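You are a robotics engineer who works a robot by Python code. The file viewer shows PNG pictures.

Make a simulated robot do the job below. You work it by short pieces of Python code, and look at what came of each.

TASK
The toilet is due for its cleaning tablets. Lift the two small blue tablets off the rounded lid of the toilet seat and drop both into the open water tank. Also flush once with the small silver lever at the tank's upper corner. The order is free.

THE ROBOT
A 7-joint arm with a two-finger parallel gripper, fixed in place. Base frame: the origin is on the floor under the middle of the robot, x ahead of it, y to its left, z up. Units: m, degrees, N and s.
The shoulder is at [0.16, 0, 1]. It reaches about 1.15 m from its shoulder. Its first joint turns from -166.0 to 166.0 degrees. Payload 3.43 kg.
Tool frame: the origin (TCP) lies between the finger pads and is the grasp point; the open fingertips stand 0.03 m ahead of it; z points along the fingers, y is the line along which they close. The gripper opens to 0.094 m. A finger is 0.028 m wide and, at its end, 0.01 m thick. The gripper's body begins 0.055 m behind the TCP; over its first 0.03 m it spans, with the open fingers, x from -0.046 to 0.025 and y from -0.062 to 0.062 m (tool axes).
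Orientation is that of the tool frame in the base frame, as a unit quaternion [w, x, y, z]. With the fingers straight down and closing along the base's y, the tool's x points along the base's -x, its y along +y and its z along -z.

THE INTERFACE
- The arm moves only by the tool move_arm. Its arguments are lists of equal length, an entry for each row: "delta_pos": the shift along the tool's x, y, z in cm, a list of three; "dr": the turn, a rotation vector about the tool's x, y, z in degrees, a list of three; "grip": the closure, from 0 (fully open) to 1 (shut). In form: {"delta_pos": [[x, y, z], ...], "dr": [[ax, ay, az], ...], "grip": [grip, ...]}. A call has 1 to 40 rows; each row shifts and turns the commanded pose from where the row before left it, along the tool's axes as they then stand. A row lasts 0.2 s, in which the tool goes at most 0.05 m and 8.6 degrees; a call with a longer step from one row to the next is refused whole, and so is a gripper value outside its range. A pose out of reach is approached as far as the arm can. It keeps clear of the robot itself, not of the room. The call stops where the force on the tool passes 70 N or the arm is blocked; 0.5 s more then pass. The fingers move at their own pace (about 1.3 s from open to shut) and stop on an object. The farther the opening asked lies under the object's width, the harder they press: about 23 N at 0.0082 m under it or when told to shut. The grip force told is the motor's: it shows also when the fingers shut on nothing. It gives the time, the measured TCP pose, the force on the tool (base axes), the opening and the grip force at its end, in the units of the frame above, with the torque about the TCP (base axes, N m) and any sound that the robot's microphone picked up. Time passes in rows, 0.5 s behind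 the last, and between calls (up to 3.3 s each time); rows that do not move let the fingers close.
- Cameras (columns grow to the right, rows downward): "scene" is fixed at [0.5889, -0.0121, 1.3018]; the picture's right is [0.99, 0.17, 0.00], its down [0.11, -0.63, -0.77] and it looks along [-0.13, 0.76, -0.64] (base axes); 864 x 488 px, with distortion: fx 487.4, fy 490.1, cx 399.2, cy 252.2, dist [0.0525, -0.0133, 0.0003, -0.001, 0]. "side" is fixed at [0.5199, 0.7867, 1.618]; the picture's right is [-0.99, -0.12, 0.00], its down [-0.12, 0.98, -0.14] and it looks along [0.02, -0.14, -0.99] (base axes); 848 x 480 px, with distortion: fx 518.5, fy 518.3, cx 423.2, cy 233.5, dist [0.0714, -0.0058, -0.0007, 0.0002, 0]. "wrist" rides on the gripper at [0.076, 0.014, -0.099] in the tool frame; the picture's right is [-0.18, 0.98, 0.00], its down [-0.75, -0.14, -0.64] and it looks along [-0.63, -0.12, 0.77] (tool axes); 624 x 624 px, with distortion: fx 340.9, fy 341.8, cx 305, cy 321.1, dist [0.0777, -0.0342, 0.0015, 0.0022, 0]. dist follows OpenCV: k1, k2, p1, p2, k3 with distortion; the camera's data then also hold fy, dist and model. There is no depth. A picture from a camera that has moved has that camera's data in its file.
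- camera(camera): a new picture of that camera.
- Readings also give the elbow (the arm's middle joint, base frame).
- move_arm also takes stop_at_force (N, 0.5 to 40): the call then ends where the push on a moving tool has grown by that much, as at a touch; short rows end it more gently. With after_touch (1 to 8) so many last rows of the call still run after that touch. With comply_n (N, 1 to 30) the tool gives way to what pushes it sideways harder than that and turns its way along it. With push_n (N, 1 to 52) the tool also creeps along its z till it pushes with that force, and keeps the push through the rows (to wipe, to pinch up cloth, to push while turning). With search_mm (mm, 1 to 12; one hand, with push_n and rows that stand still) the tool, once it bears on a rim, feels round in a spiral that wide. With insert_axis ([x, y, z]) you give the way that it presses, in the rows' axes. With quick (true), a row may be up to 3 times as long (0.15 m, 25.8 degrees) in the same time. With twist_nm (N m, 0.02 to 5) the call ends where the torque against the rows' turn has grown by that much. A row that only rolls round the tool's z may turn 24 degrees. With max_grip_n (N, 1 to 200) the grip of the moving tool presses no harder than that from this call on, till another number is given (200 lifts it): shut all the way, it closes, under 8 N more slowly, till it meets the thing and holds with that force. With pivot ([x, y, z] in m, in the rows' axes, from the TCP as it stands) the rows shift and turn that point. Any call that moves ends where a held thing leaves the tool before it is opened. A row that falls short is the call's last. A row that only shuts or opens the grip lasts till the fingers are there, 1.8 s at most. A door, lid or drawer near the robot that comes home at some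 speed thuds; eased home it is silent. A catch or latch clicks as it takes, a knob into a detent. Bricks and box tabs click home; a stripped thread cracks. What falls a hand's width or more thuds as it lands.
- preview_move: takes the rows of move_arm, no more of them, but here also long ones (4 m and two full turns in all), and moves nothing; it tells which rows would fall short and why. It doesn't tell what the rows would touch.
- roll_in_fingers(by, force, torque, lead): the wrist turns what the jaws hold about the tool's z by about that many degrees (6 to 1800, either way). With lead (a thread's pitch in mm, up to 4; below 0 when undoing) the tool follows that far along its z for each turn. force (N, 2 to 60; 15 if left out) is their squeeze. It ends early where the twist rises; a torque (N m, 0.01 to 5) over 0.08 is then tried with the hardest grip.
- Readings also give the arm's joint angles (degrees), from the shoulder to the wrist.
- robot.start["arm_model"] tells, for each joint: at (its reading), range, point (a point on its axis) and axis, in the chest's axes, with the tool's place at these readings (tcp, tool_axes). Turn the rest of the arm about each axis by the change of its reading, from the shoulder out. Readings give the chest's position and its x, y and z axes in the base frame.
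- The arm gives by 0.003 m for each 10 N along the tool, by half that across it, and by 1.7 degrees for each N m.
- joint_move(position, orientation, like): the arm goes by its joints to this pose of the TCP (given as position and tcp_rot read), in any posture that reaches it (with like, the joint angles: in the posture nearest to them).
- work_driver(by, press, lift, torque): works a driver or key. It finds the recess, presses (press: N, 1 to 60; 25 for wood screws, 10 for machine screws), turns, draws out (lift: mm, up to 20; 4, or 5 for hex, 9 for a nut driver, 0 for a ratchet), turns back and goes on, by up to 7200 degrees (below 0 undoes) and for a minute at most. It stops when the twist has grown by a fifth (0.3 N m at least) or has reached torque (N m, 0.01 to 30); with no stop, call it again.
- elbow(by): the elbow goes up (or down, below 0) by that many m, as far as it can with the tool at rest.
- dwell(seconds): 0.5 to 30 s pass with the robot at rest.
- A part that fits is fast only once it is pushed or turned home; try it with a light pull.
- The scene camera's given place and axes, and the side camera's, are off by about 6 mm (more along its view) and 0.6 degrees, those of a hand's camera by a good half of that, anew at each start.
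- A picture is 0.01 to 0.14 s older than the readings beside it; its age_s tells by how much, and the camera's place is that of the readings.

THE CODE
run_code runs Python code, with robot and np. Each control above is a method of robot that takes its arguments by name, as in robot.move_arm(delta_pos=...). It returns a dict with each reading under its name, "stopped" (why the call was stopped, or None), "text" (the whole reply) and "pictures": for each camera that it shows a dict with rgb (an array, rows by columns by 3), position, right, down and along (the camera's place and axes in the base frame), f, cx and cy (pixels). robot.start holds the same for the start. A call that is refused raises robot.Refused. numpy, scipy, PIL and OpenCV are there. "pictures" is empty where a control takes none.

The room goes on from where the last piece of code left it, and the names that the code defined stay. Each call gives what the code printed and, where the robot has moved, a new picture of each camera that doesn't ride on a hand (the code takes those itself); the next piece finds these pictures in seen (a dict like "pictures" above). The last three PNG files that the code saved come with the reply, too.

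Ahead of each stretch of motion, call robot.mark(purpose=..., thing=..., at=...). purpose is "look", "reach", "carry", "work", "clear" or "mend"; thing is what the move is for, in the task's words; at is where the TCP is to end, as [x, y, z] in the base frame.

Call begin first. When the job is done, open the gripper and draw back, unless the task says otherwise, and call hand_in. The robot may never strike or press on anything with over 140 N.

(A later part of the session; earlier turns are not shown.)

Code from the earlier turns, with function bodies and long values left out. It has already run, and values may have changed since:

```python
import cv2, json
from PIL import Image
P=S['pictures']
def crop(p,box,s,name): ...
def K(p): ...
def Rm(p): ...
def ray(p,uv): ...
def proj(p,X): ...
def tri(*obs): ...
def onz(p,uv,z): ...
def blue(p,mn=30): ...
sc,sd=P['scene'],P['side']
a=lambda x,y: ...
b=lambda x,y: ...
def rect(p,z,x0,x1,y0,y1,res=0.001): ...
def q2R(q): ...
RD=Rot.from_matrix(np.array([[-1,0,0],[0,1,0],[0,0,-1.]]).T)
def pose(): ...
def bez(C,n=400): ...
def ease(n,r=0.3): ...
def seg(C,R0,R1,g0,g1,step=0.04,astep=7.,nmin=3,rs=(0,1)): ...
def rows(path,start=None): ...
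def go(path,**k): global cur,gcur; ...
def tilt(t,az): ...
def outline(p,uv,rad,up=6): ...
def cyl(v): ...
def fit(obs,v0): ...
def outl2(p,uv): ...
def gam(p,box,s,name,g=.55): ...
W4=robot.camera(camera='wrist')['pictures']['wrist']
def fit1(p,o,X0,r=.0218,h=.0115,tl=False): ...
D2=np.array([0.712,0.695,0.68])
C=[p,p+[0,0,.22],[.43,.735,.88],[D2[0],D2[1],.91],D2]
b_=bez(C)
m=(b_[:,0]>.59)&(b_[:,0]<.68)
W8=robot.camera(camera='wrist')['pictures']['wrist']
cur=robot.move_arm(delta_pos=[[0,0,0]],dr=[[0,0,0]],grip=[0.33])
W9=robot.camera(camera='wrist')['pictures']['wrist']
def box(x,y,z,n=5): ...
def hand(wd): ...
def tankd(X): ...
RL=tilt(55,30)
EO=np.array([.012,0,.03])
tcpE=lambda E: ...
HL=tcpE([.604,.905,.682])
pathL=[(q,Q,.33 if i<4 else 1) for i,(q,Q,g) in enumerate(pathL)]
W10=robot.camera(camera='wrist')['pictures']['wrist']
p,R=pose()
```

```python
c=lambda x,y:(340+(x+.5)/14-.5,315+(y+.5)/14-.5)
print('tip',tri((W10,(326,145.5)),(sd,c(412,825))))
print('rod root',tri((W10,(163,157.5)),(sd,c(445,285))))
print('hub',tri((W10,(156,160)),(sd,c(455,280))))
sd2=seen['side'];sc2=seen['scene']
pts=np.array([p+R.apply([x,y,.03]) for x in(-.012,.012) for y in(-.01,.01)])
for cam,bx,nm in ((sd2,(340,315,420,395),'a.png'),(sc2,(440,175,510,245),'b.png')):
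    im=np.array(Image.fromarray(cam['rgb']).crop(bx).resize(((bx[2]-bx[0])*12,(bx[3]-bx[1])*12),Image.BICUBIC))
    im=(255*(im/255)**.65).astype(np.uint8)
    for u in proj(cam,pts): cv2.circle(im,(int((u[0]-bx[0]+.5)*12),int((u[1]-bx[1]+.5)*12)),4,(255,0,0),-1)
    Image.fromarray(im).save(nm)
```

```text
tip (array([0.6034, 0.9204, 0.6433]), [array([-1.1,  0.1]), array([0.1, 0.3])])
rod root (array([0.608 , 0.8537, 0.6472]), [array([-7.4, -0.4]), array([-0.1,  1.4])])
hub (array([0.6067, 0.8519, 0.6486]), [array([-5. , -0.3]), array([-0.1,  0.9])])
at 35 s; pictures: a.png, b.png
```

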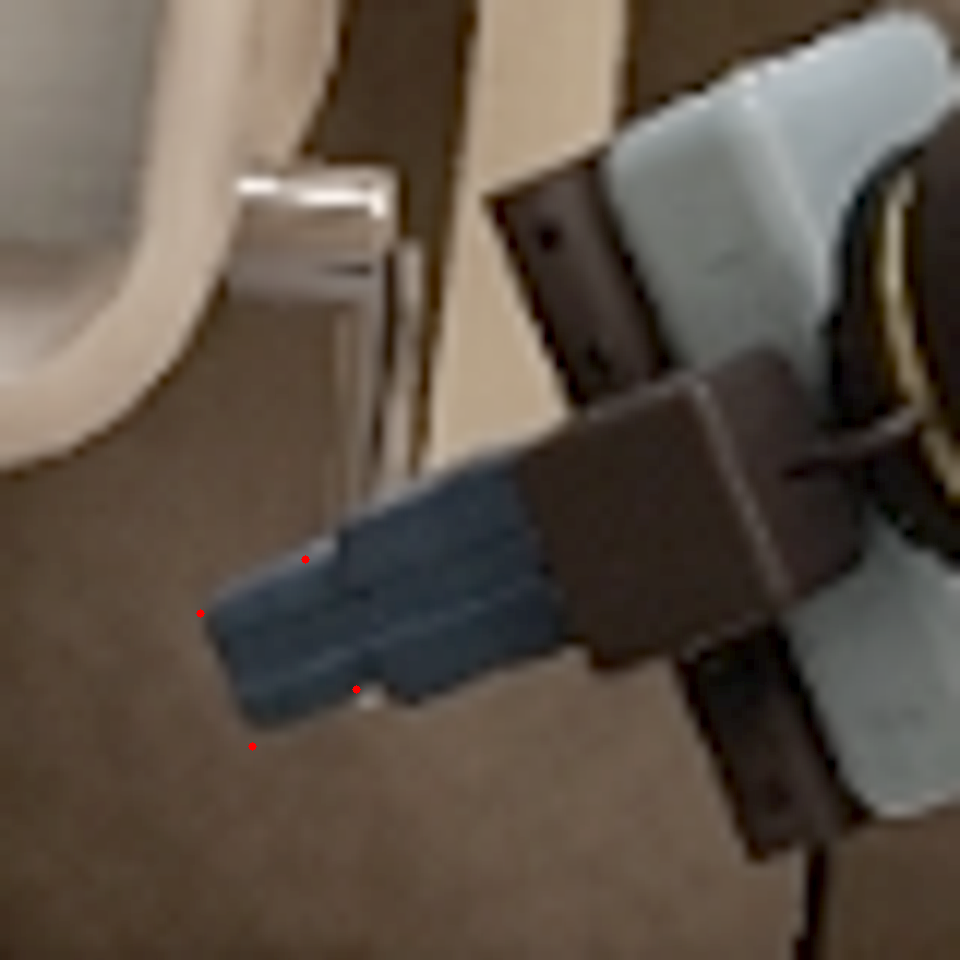

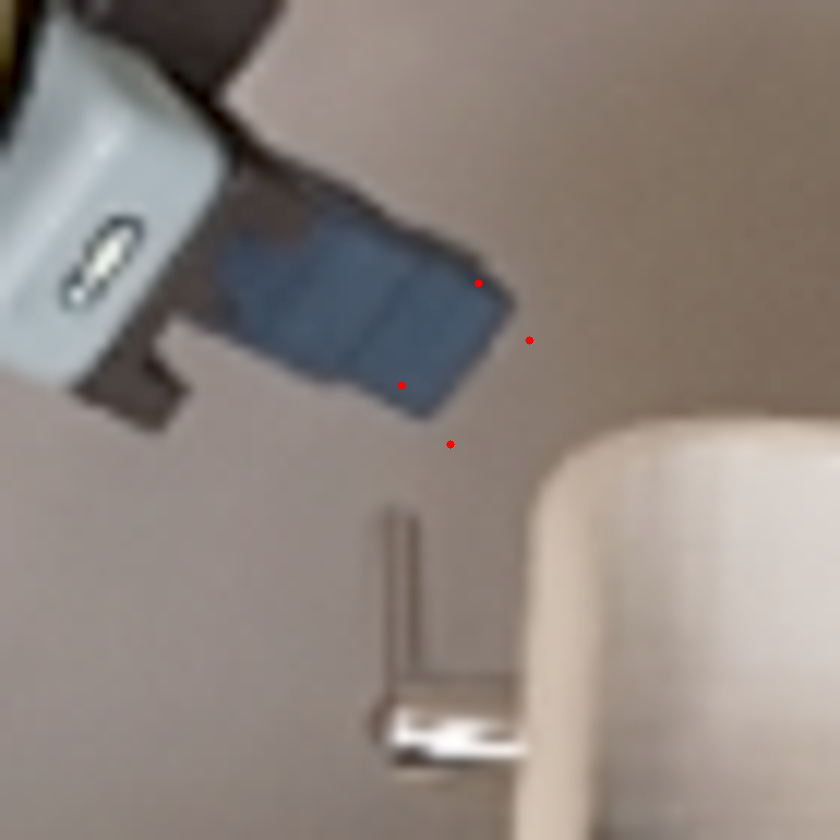

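```python
p,R=pose()
path=[(p+(tcpE([.6085,.904,.653])-p)*u,RL,1) for u in np.linspace(0,1,7)[1:]]
for t in np.radians(np.arange(3,46,3)):
    path.append((tcpE([.6085,.904-.030*(1-np.cos(t)),.653-.058*np.sin(t)]),RL,1))
robot.mark(purpose='work',thing='small silver flush lever',at=tcpE([.6085,.899,.62]).round(4).tolist())
r=go(path,stop_at_force=16)
p,R=pose();print('edge',p+R.apply(EO))
W11=robot.camera(camera='wrist')['pictures']['wrist'];Image.fromarray(W11['rgb']).save('c.png')
```

```text
clock: 39.5
position: [0.5943, 0.888, 0.6455]
tcp_rot: [0.451, -0.23, 0.854, 0.119]
contact_force: [1.2, 4.4, 12.3]
moment: [0.1, -0.17, 0.07]
width: 0.0
finger_force: 17.1
joint angles: [-86.4, 87.5, -41.1, 51.0, -30.7, 15.3, 93.1]
elbow: [0.2191, 0.4977, 0.9908]
joints allow a turn about the tool's z of: [140.0, -280.0]
chest position: [0.1607, -0.0003, 0.9982]
chest axes: [[1.0, 0.0, -0.0002], [0.0, 1.0, 0.0002], [0.0002, -0.0002, 1.0]]
heard: thud
edge [0.6099244  0.89689731 0.61865384]
at 40 s; pictures: scene, side, c.png
```

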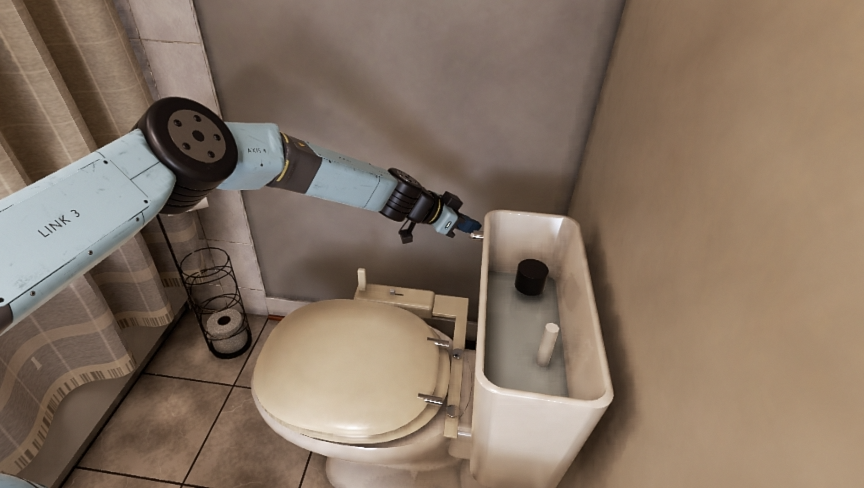

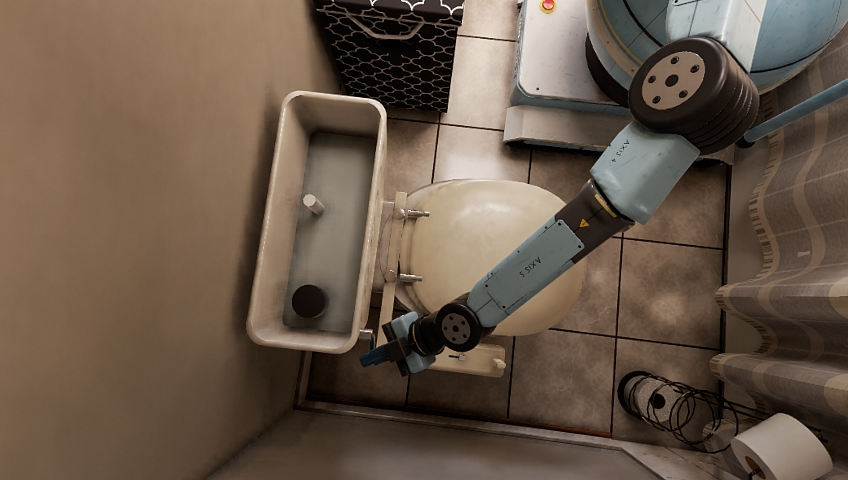

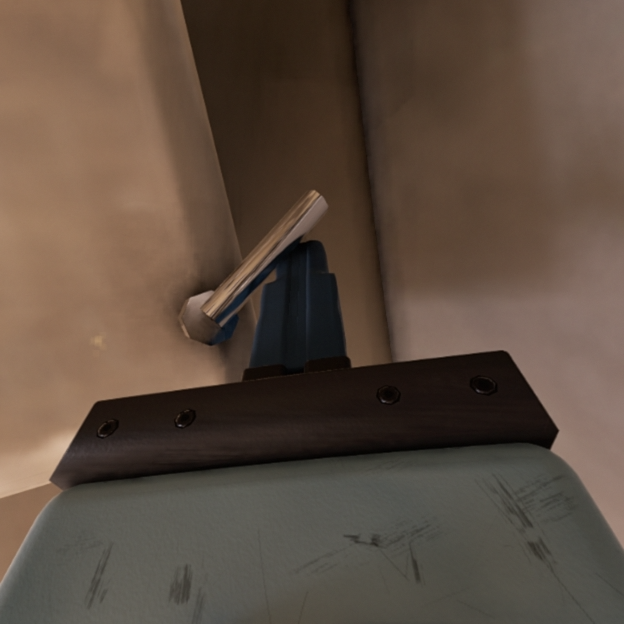

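```python
p,R=pose()
F=np.array([0.49,0.84,0.79])
path=seg([p,p+[-.002,.008,.06],p+[-.01,.005,.11],F],R,RL,1,1,step=.02)
path=[(q,Q,1 if q[2]<0.73 else 0) for q,Q,g in path]
print([(round(float(tankd(q+Q.apply(hand(.094*(1-g))))),3),g) for q,Q,g in path])
path+= [(F,RL,0)]*1
robot.mark(purpose='clear',thing='small silver flush lever',at=F.tolist())
go(path)
W12=robot.camera(camera='wrist')['pictures']['wrist'];Image.fromarray(W12['rgb']).save('c.png')
```

```text
[(0.017, 1), (0.018, 1), (0.02, 1), (0.022, 1), (0.027, 1), (0.034, 1), (0.021, 0), (0.038, 0), (0.055, 0), (0.072, 0), (0.088, 0), (0.101, 0), (0.109, 0), (0.112, 0)]
clock: 42.7
position: [0.4892, 0.8386, 0.7853]
tcp_rot: [0.443, -0.23, 0.858, 0.12]
contact_force: [-0.2, 0.1, -0.6]
moment: [-0.01, 0.03, 0.02]
width: 0.094
finger_force: 0.0
joint angles: [-101.5, 70.1, -45.3, 78.5, -32.5, 10.4, 95.1]
elbow: [0.0952, 0.4733, 1.1419]
joints allow a turn about the tool's z of: [160.0, -290.0]
chest position: [0.1608, 0.0, 0.9982]
chest axes: [[1.0, 0.0, -0.0004], [0.0, 1.0, -0.0001], [0.0004, 0.0001, 1.0]]
at 43 s; pictures: scene, side, c.png
```

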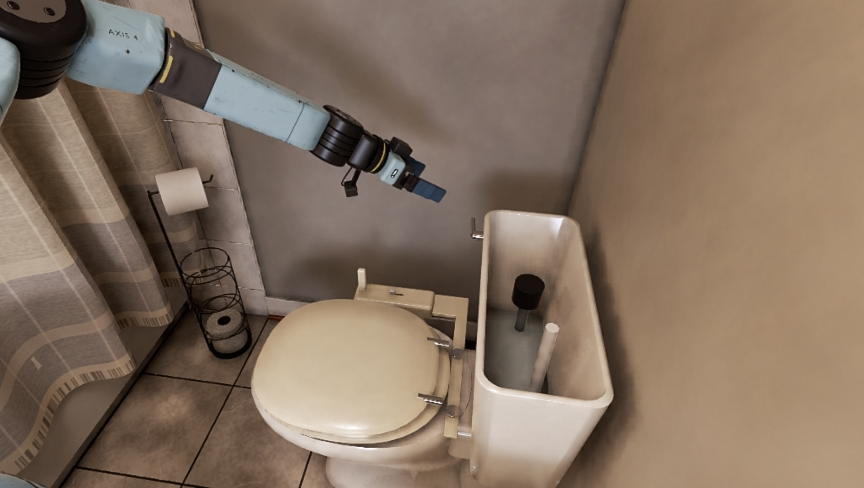

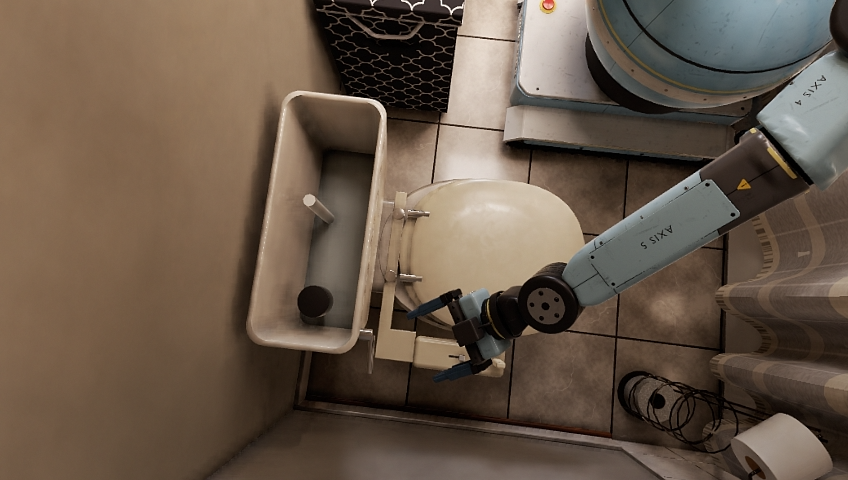

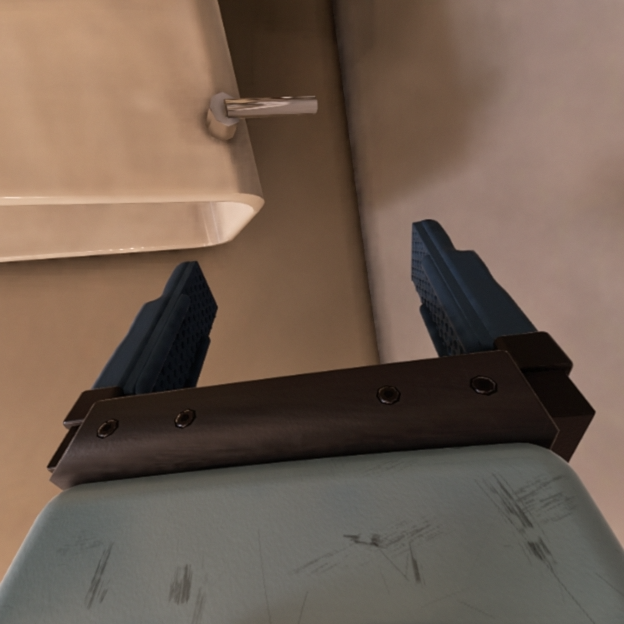

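```python
for k,nm in (('scene','a.png'),('side','b.png')):
    q=robot.camera(camera=k)['pictures'][k];print(k,blue(q,5))
    d=np.abs(q['rgb'].astype(int)-P[k]['rgb'].astype(int)).max(2)
    Image.fromarray(np.clip(d*4,0,255).astype(np.uint8)).save(nm)
gam(q,(240,80,440,370),4,'c.png',.6)
```

```text
scene []
side []
at 43 s; pictures: a.png, b.png, c.png
```

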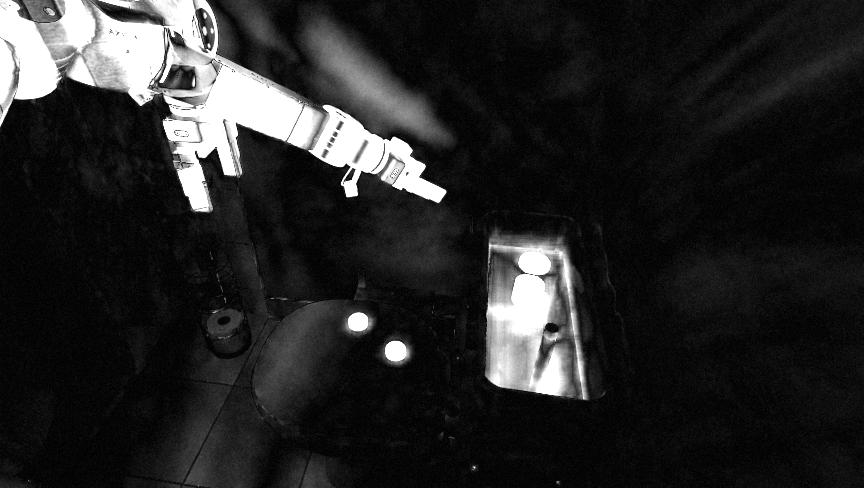

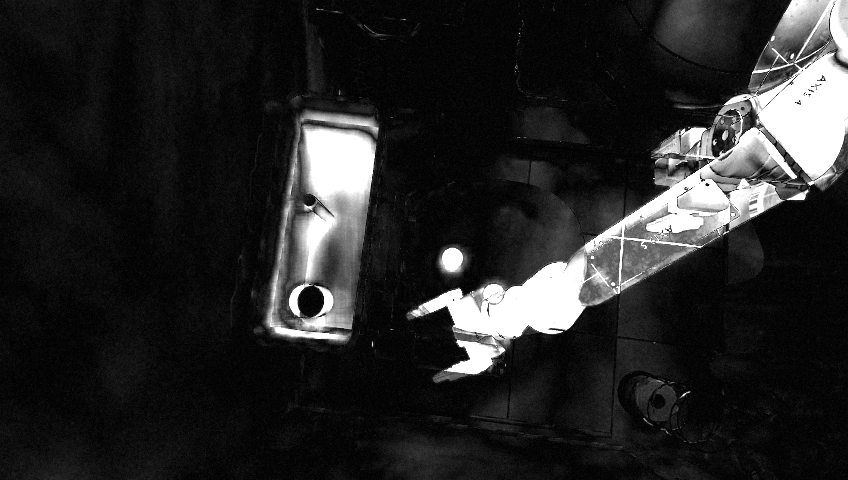

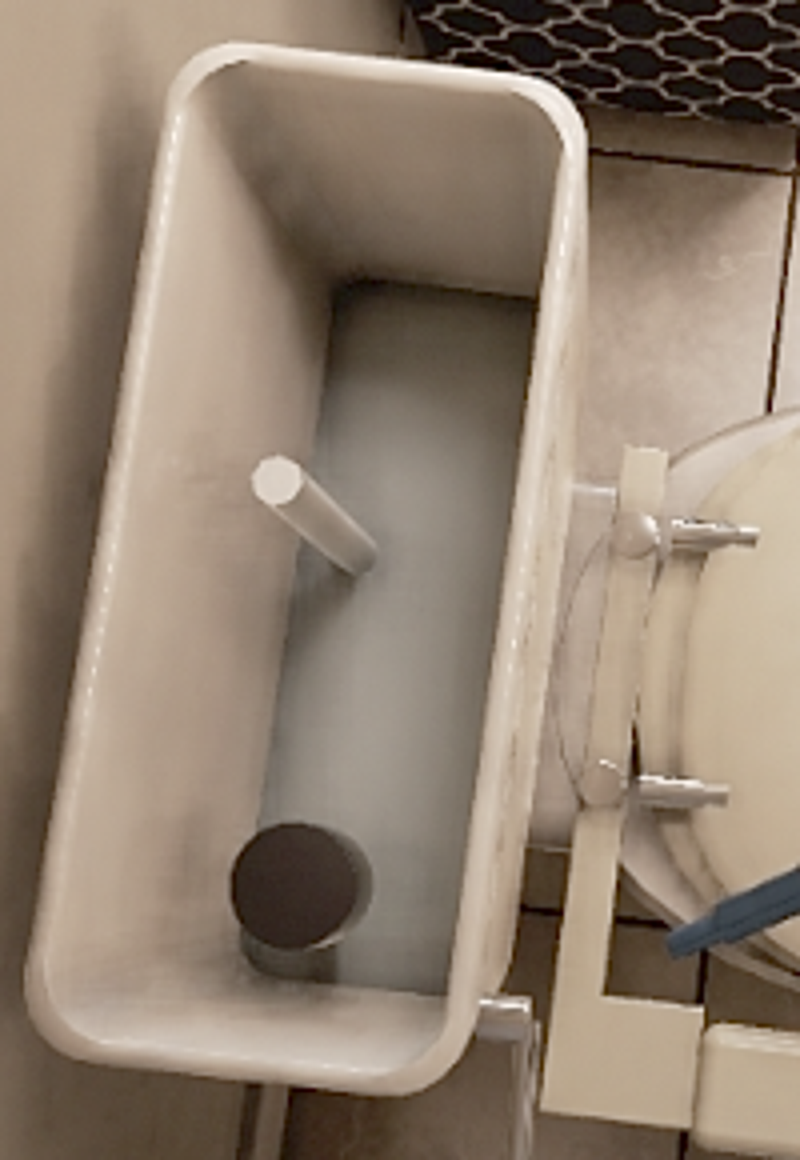

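```python
r=robot.dwell(seconds=6);print(r['text'])
```

```text
clock: 48.7
position: [0.4896, 0.8387, 0.7854]
tcp_rot: [0.444, -0.229, 0.858, 0.119]
contact_force: [0.4, 0.8, -0.2]
mean force: [-0.1, 0.08, 0.09]
moment: [0.01, 0.02, -0.03]
width: 0.094
finger_force: 0.0
joint angles: [-101.5, 70.1, -45.3, 78.4, -32.5, 10.5, 95.1]
elbow: [0.0941, 0.4782, 1.1421]
chest position: [0.1608, 0.0, 0.9982]
chest axes: [[1.0, 0.0, -0.0004], [0.0, 1.0, -0.0001], [0.0004, 0.0001, 1.0]]
at 49 s; pictures: scene, side
```

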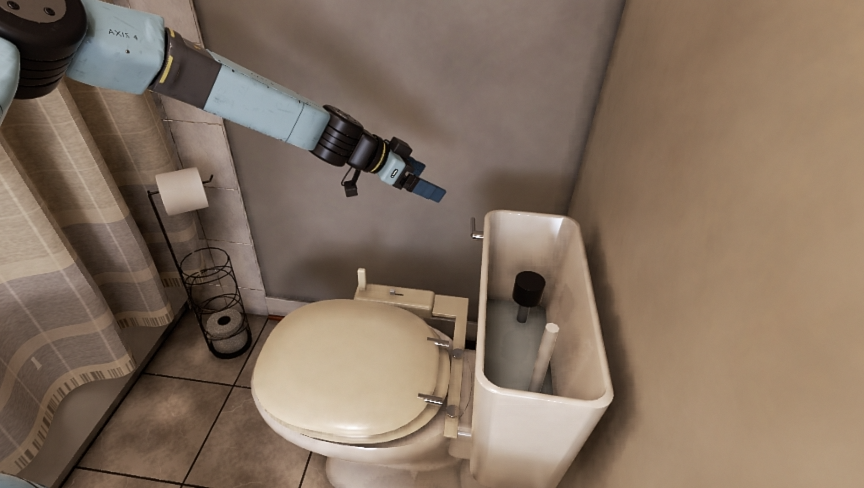

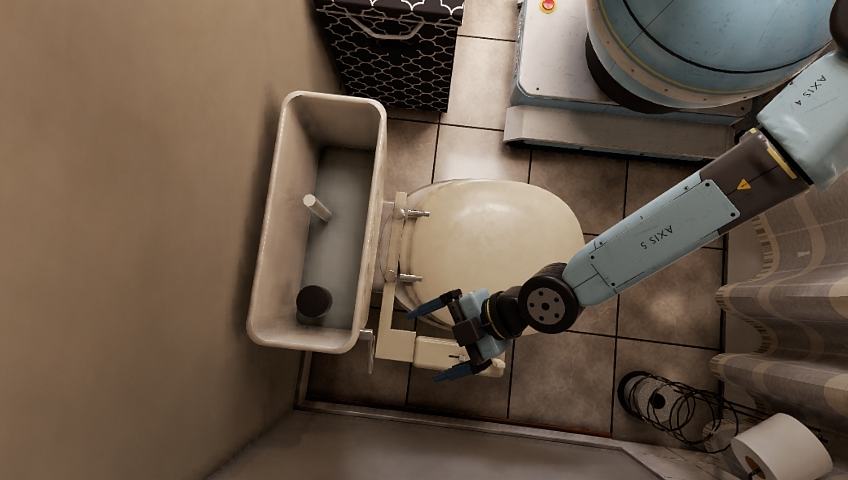

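Request:
hand_in()

```text
Handed in.
```

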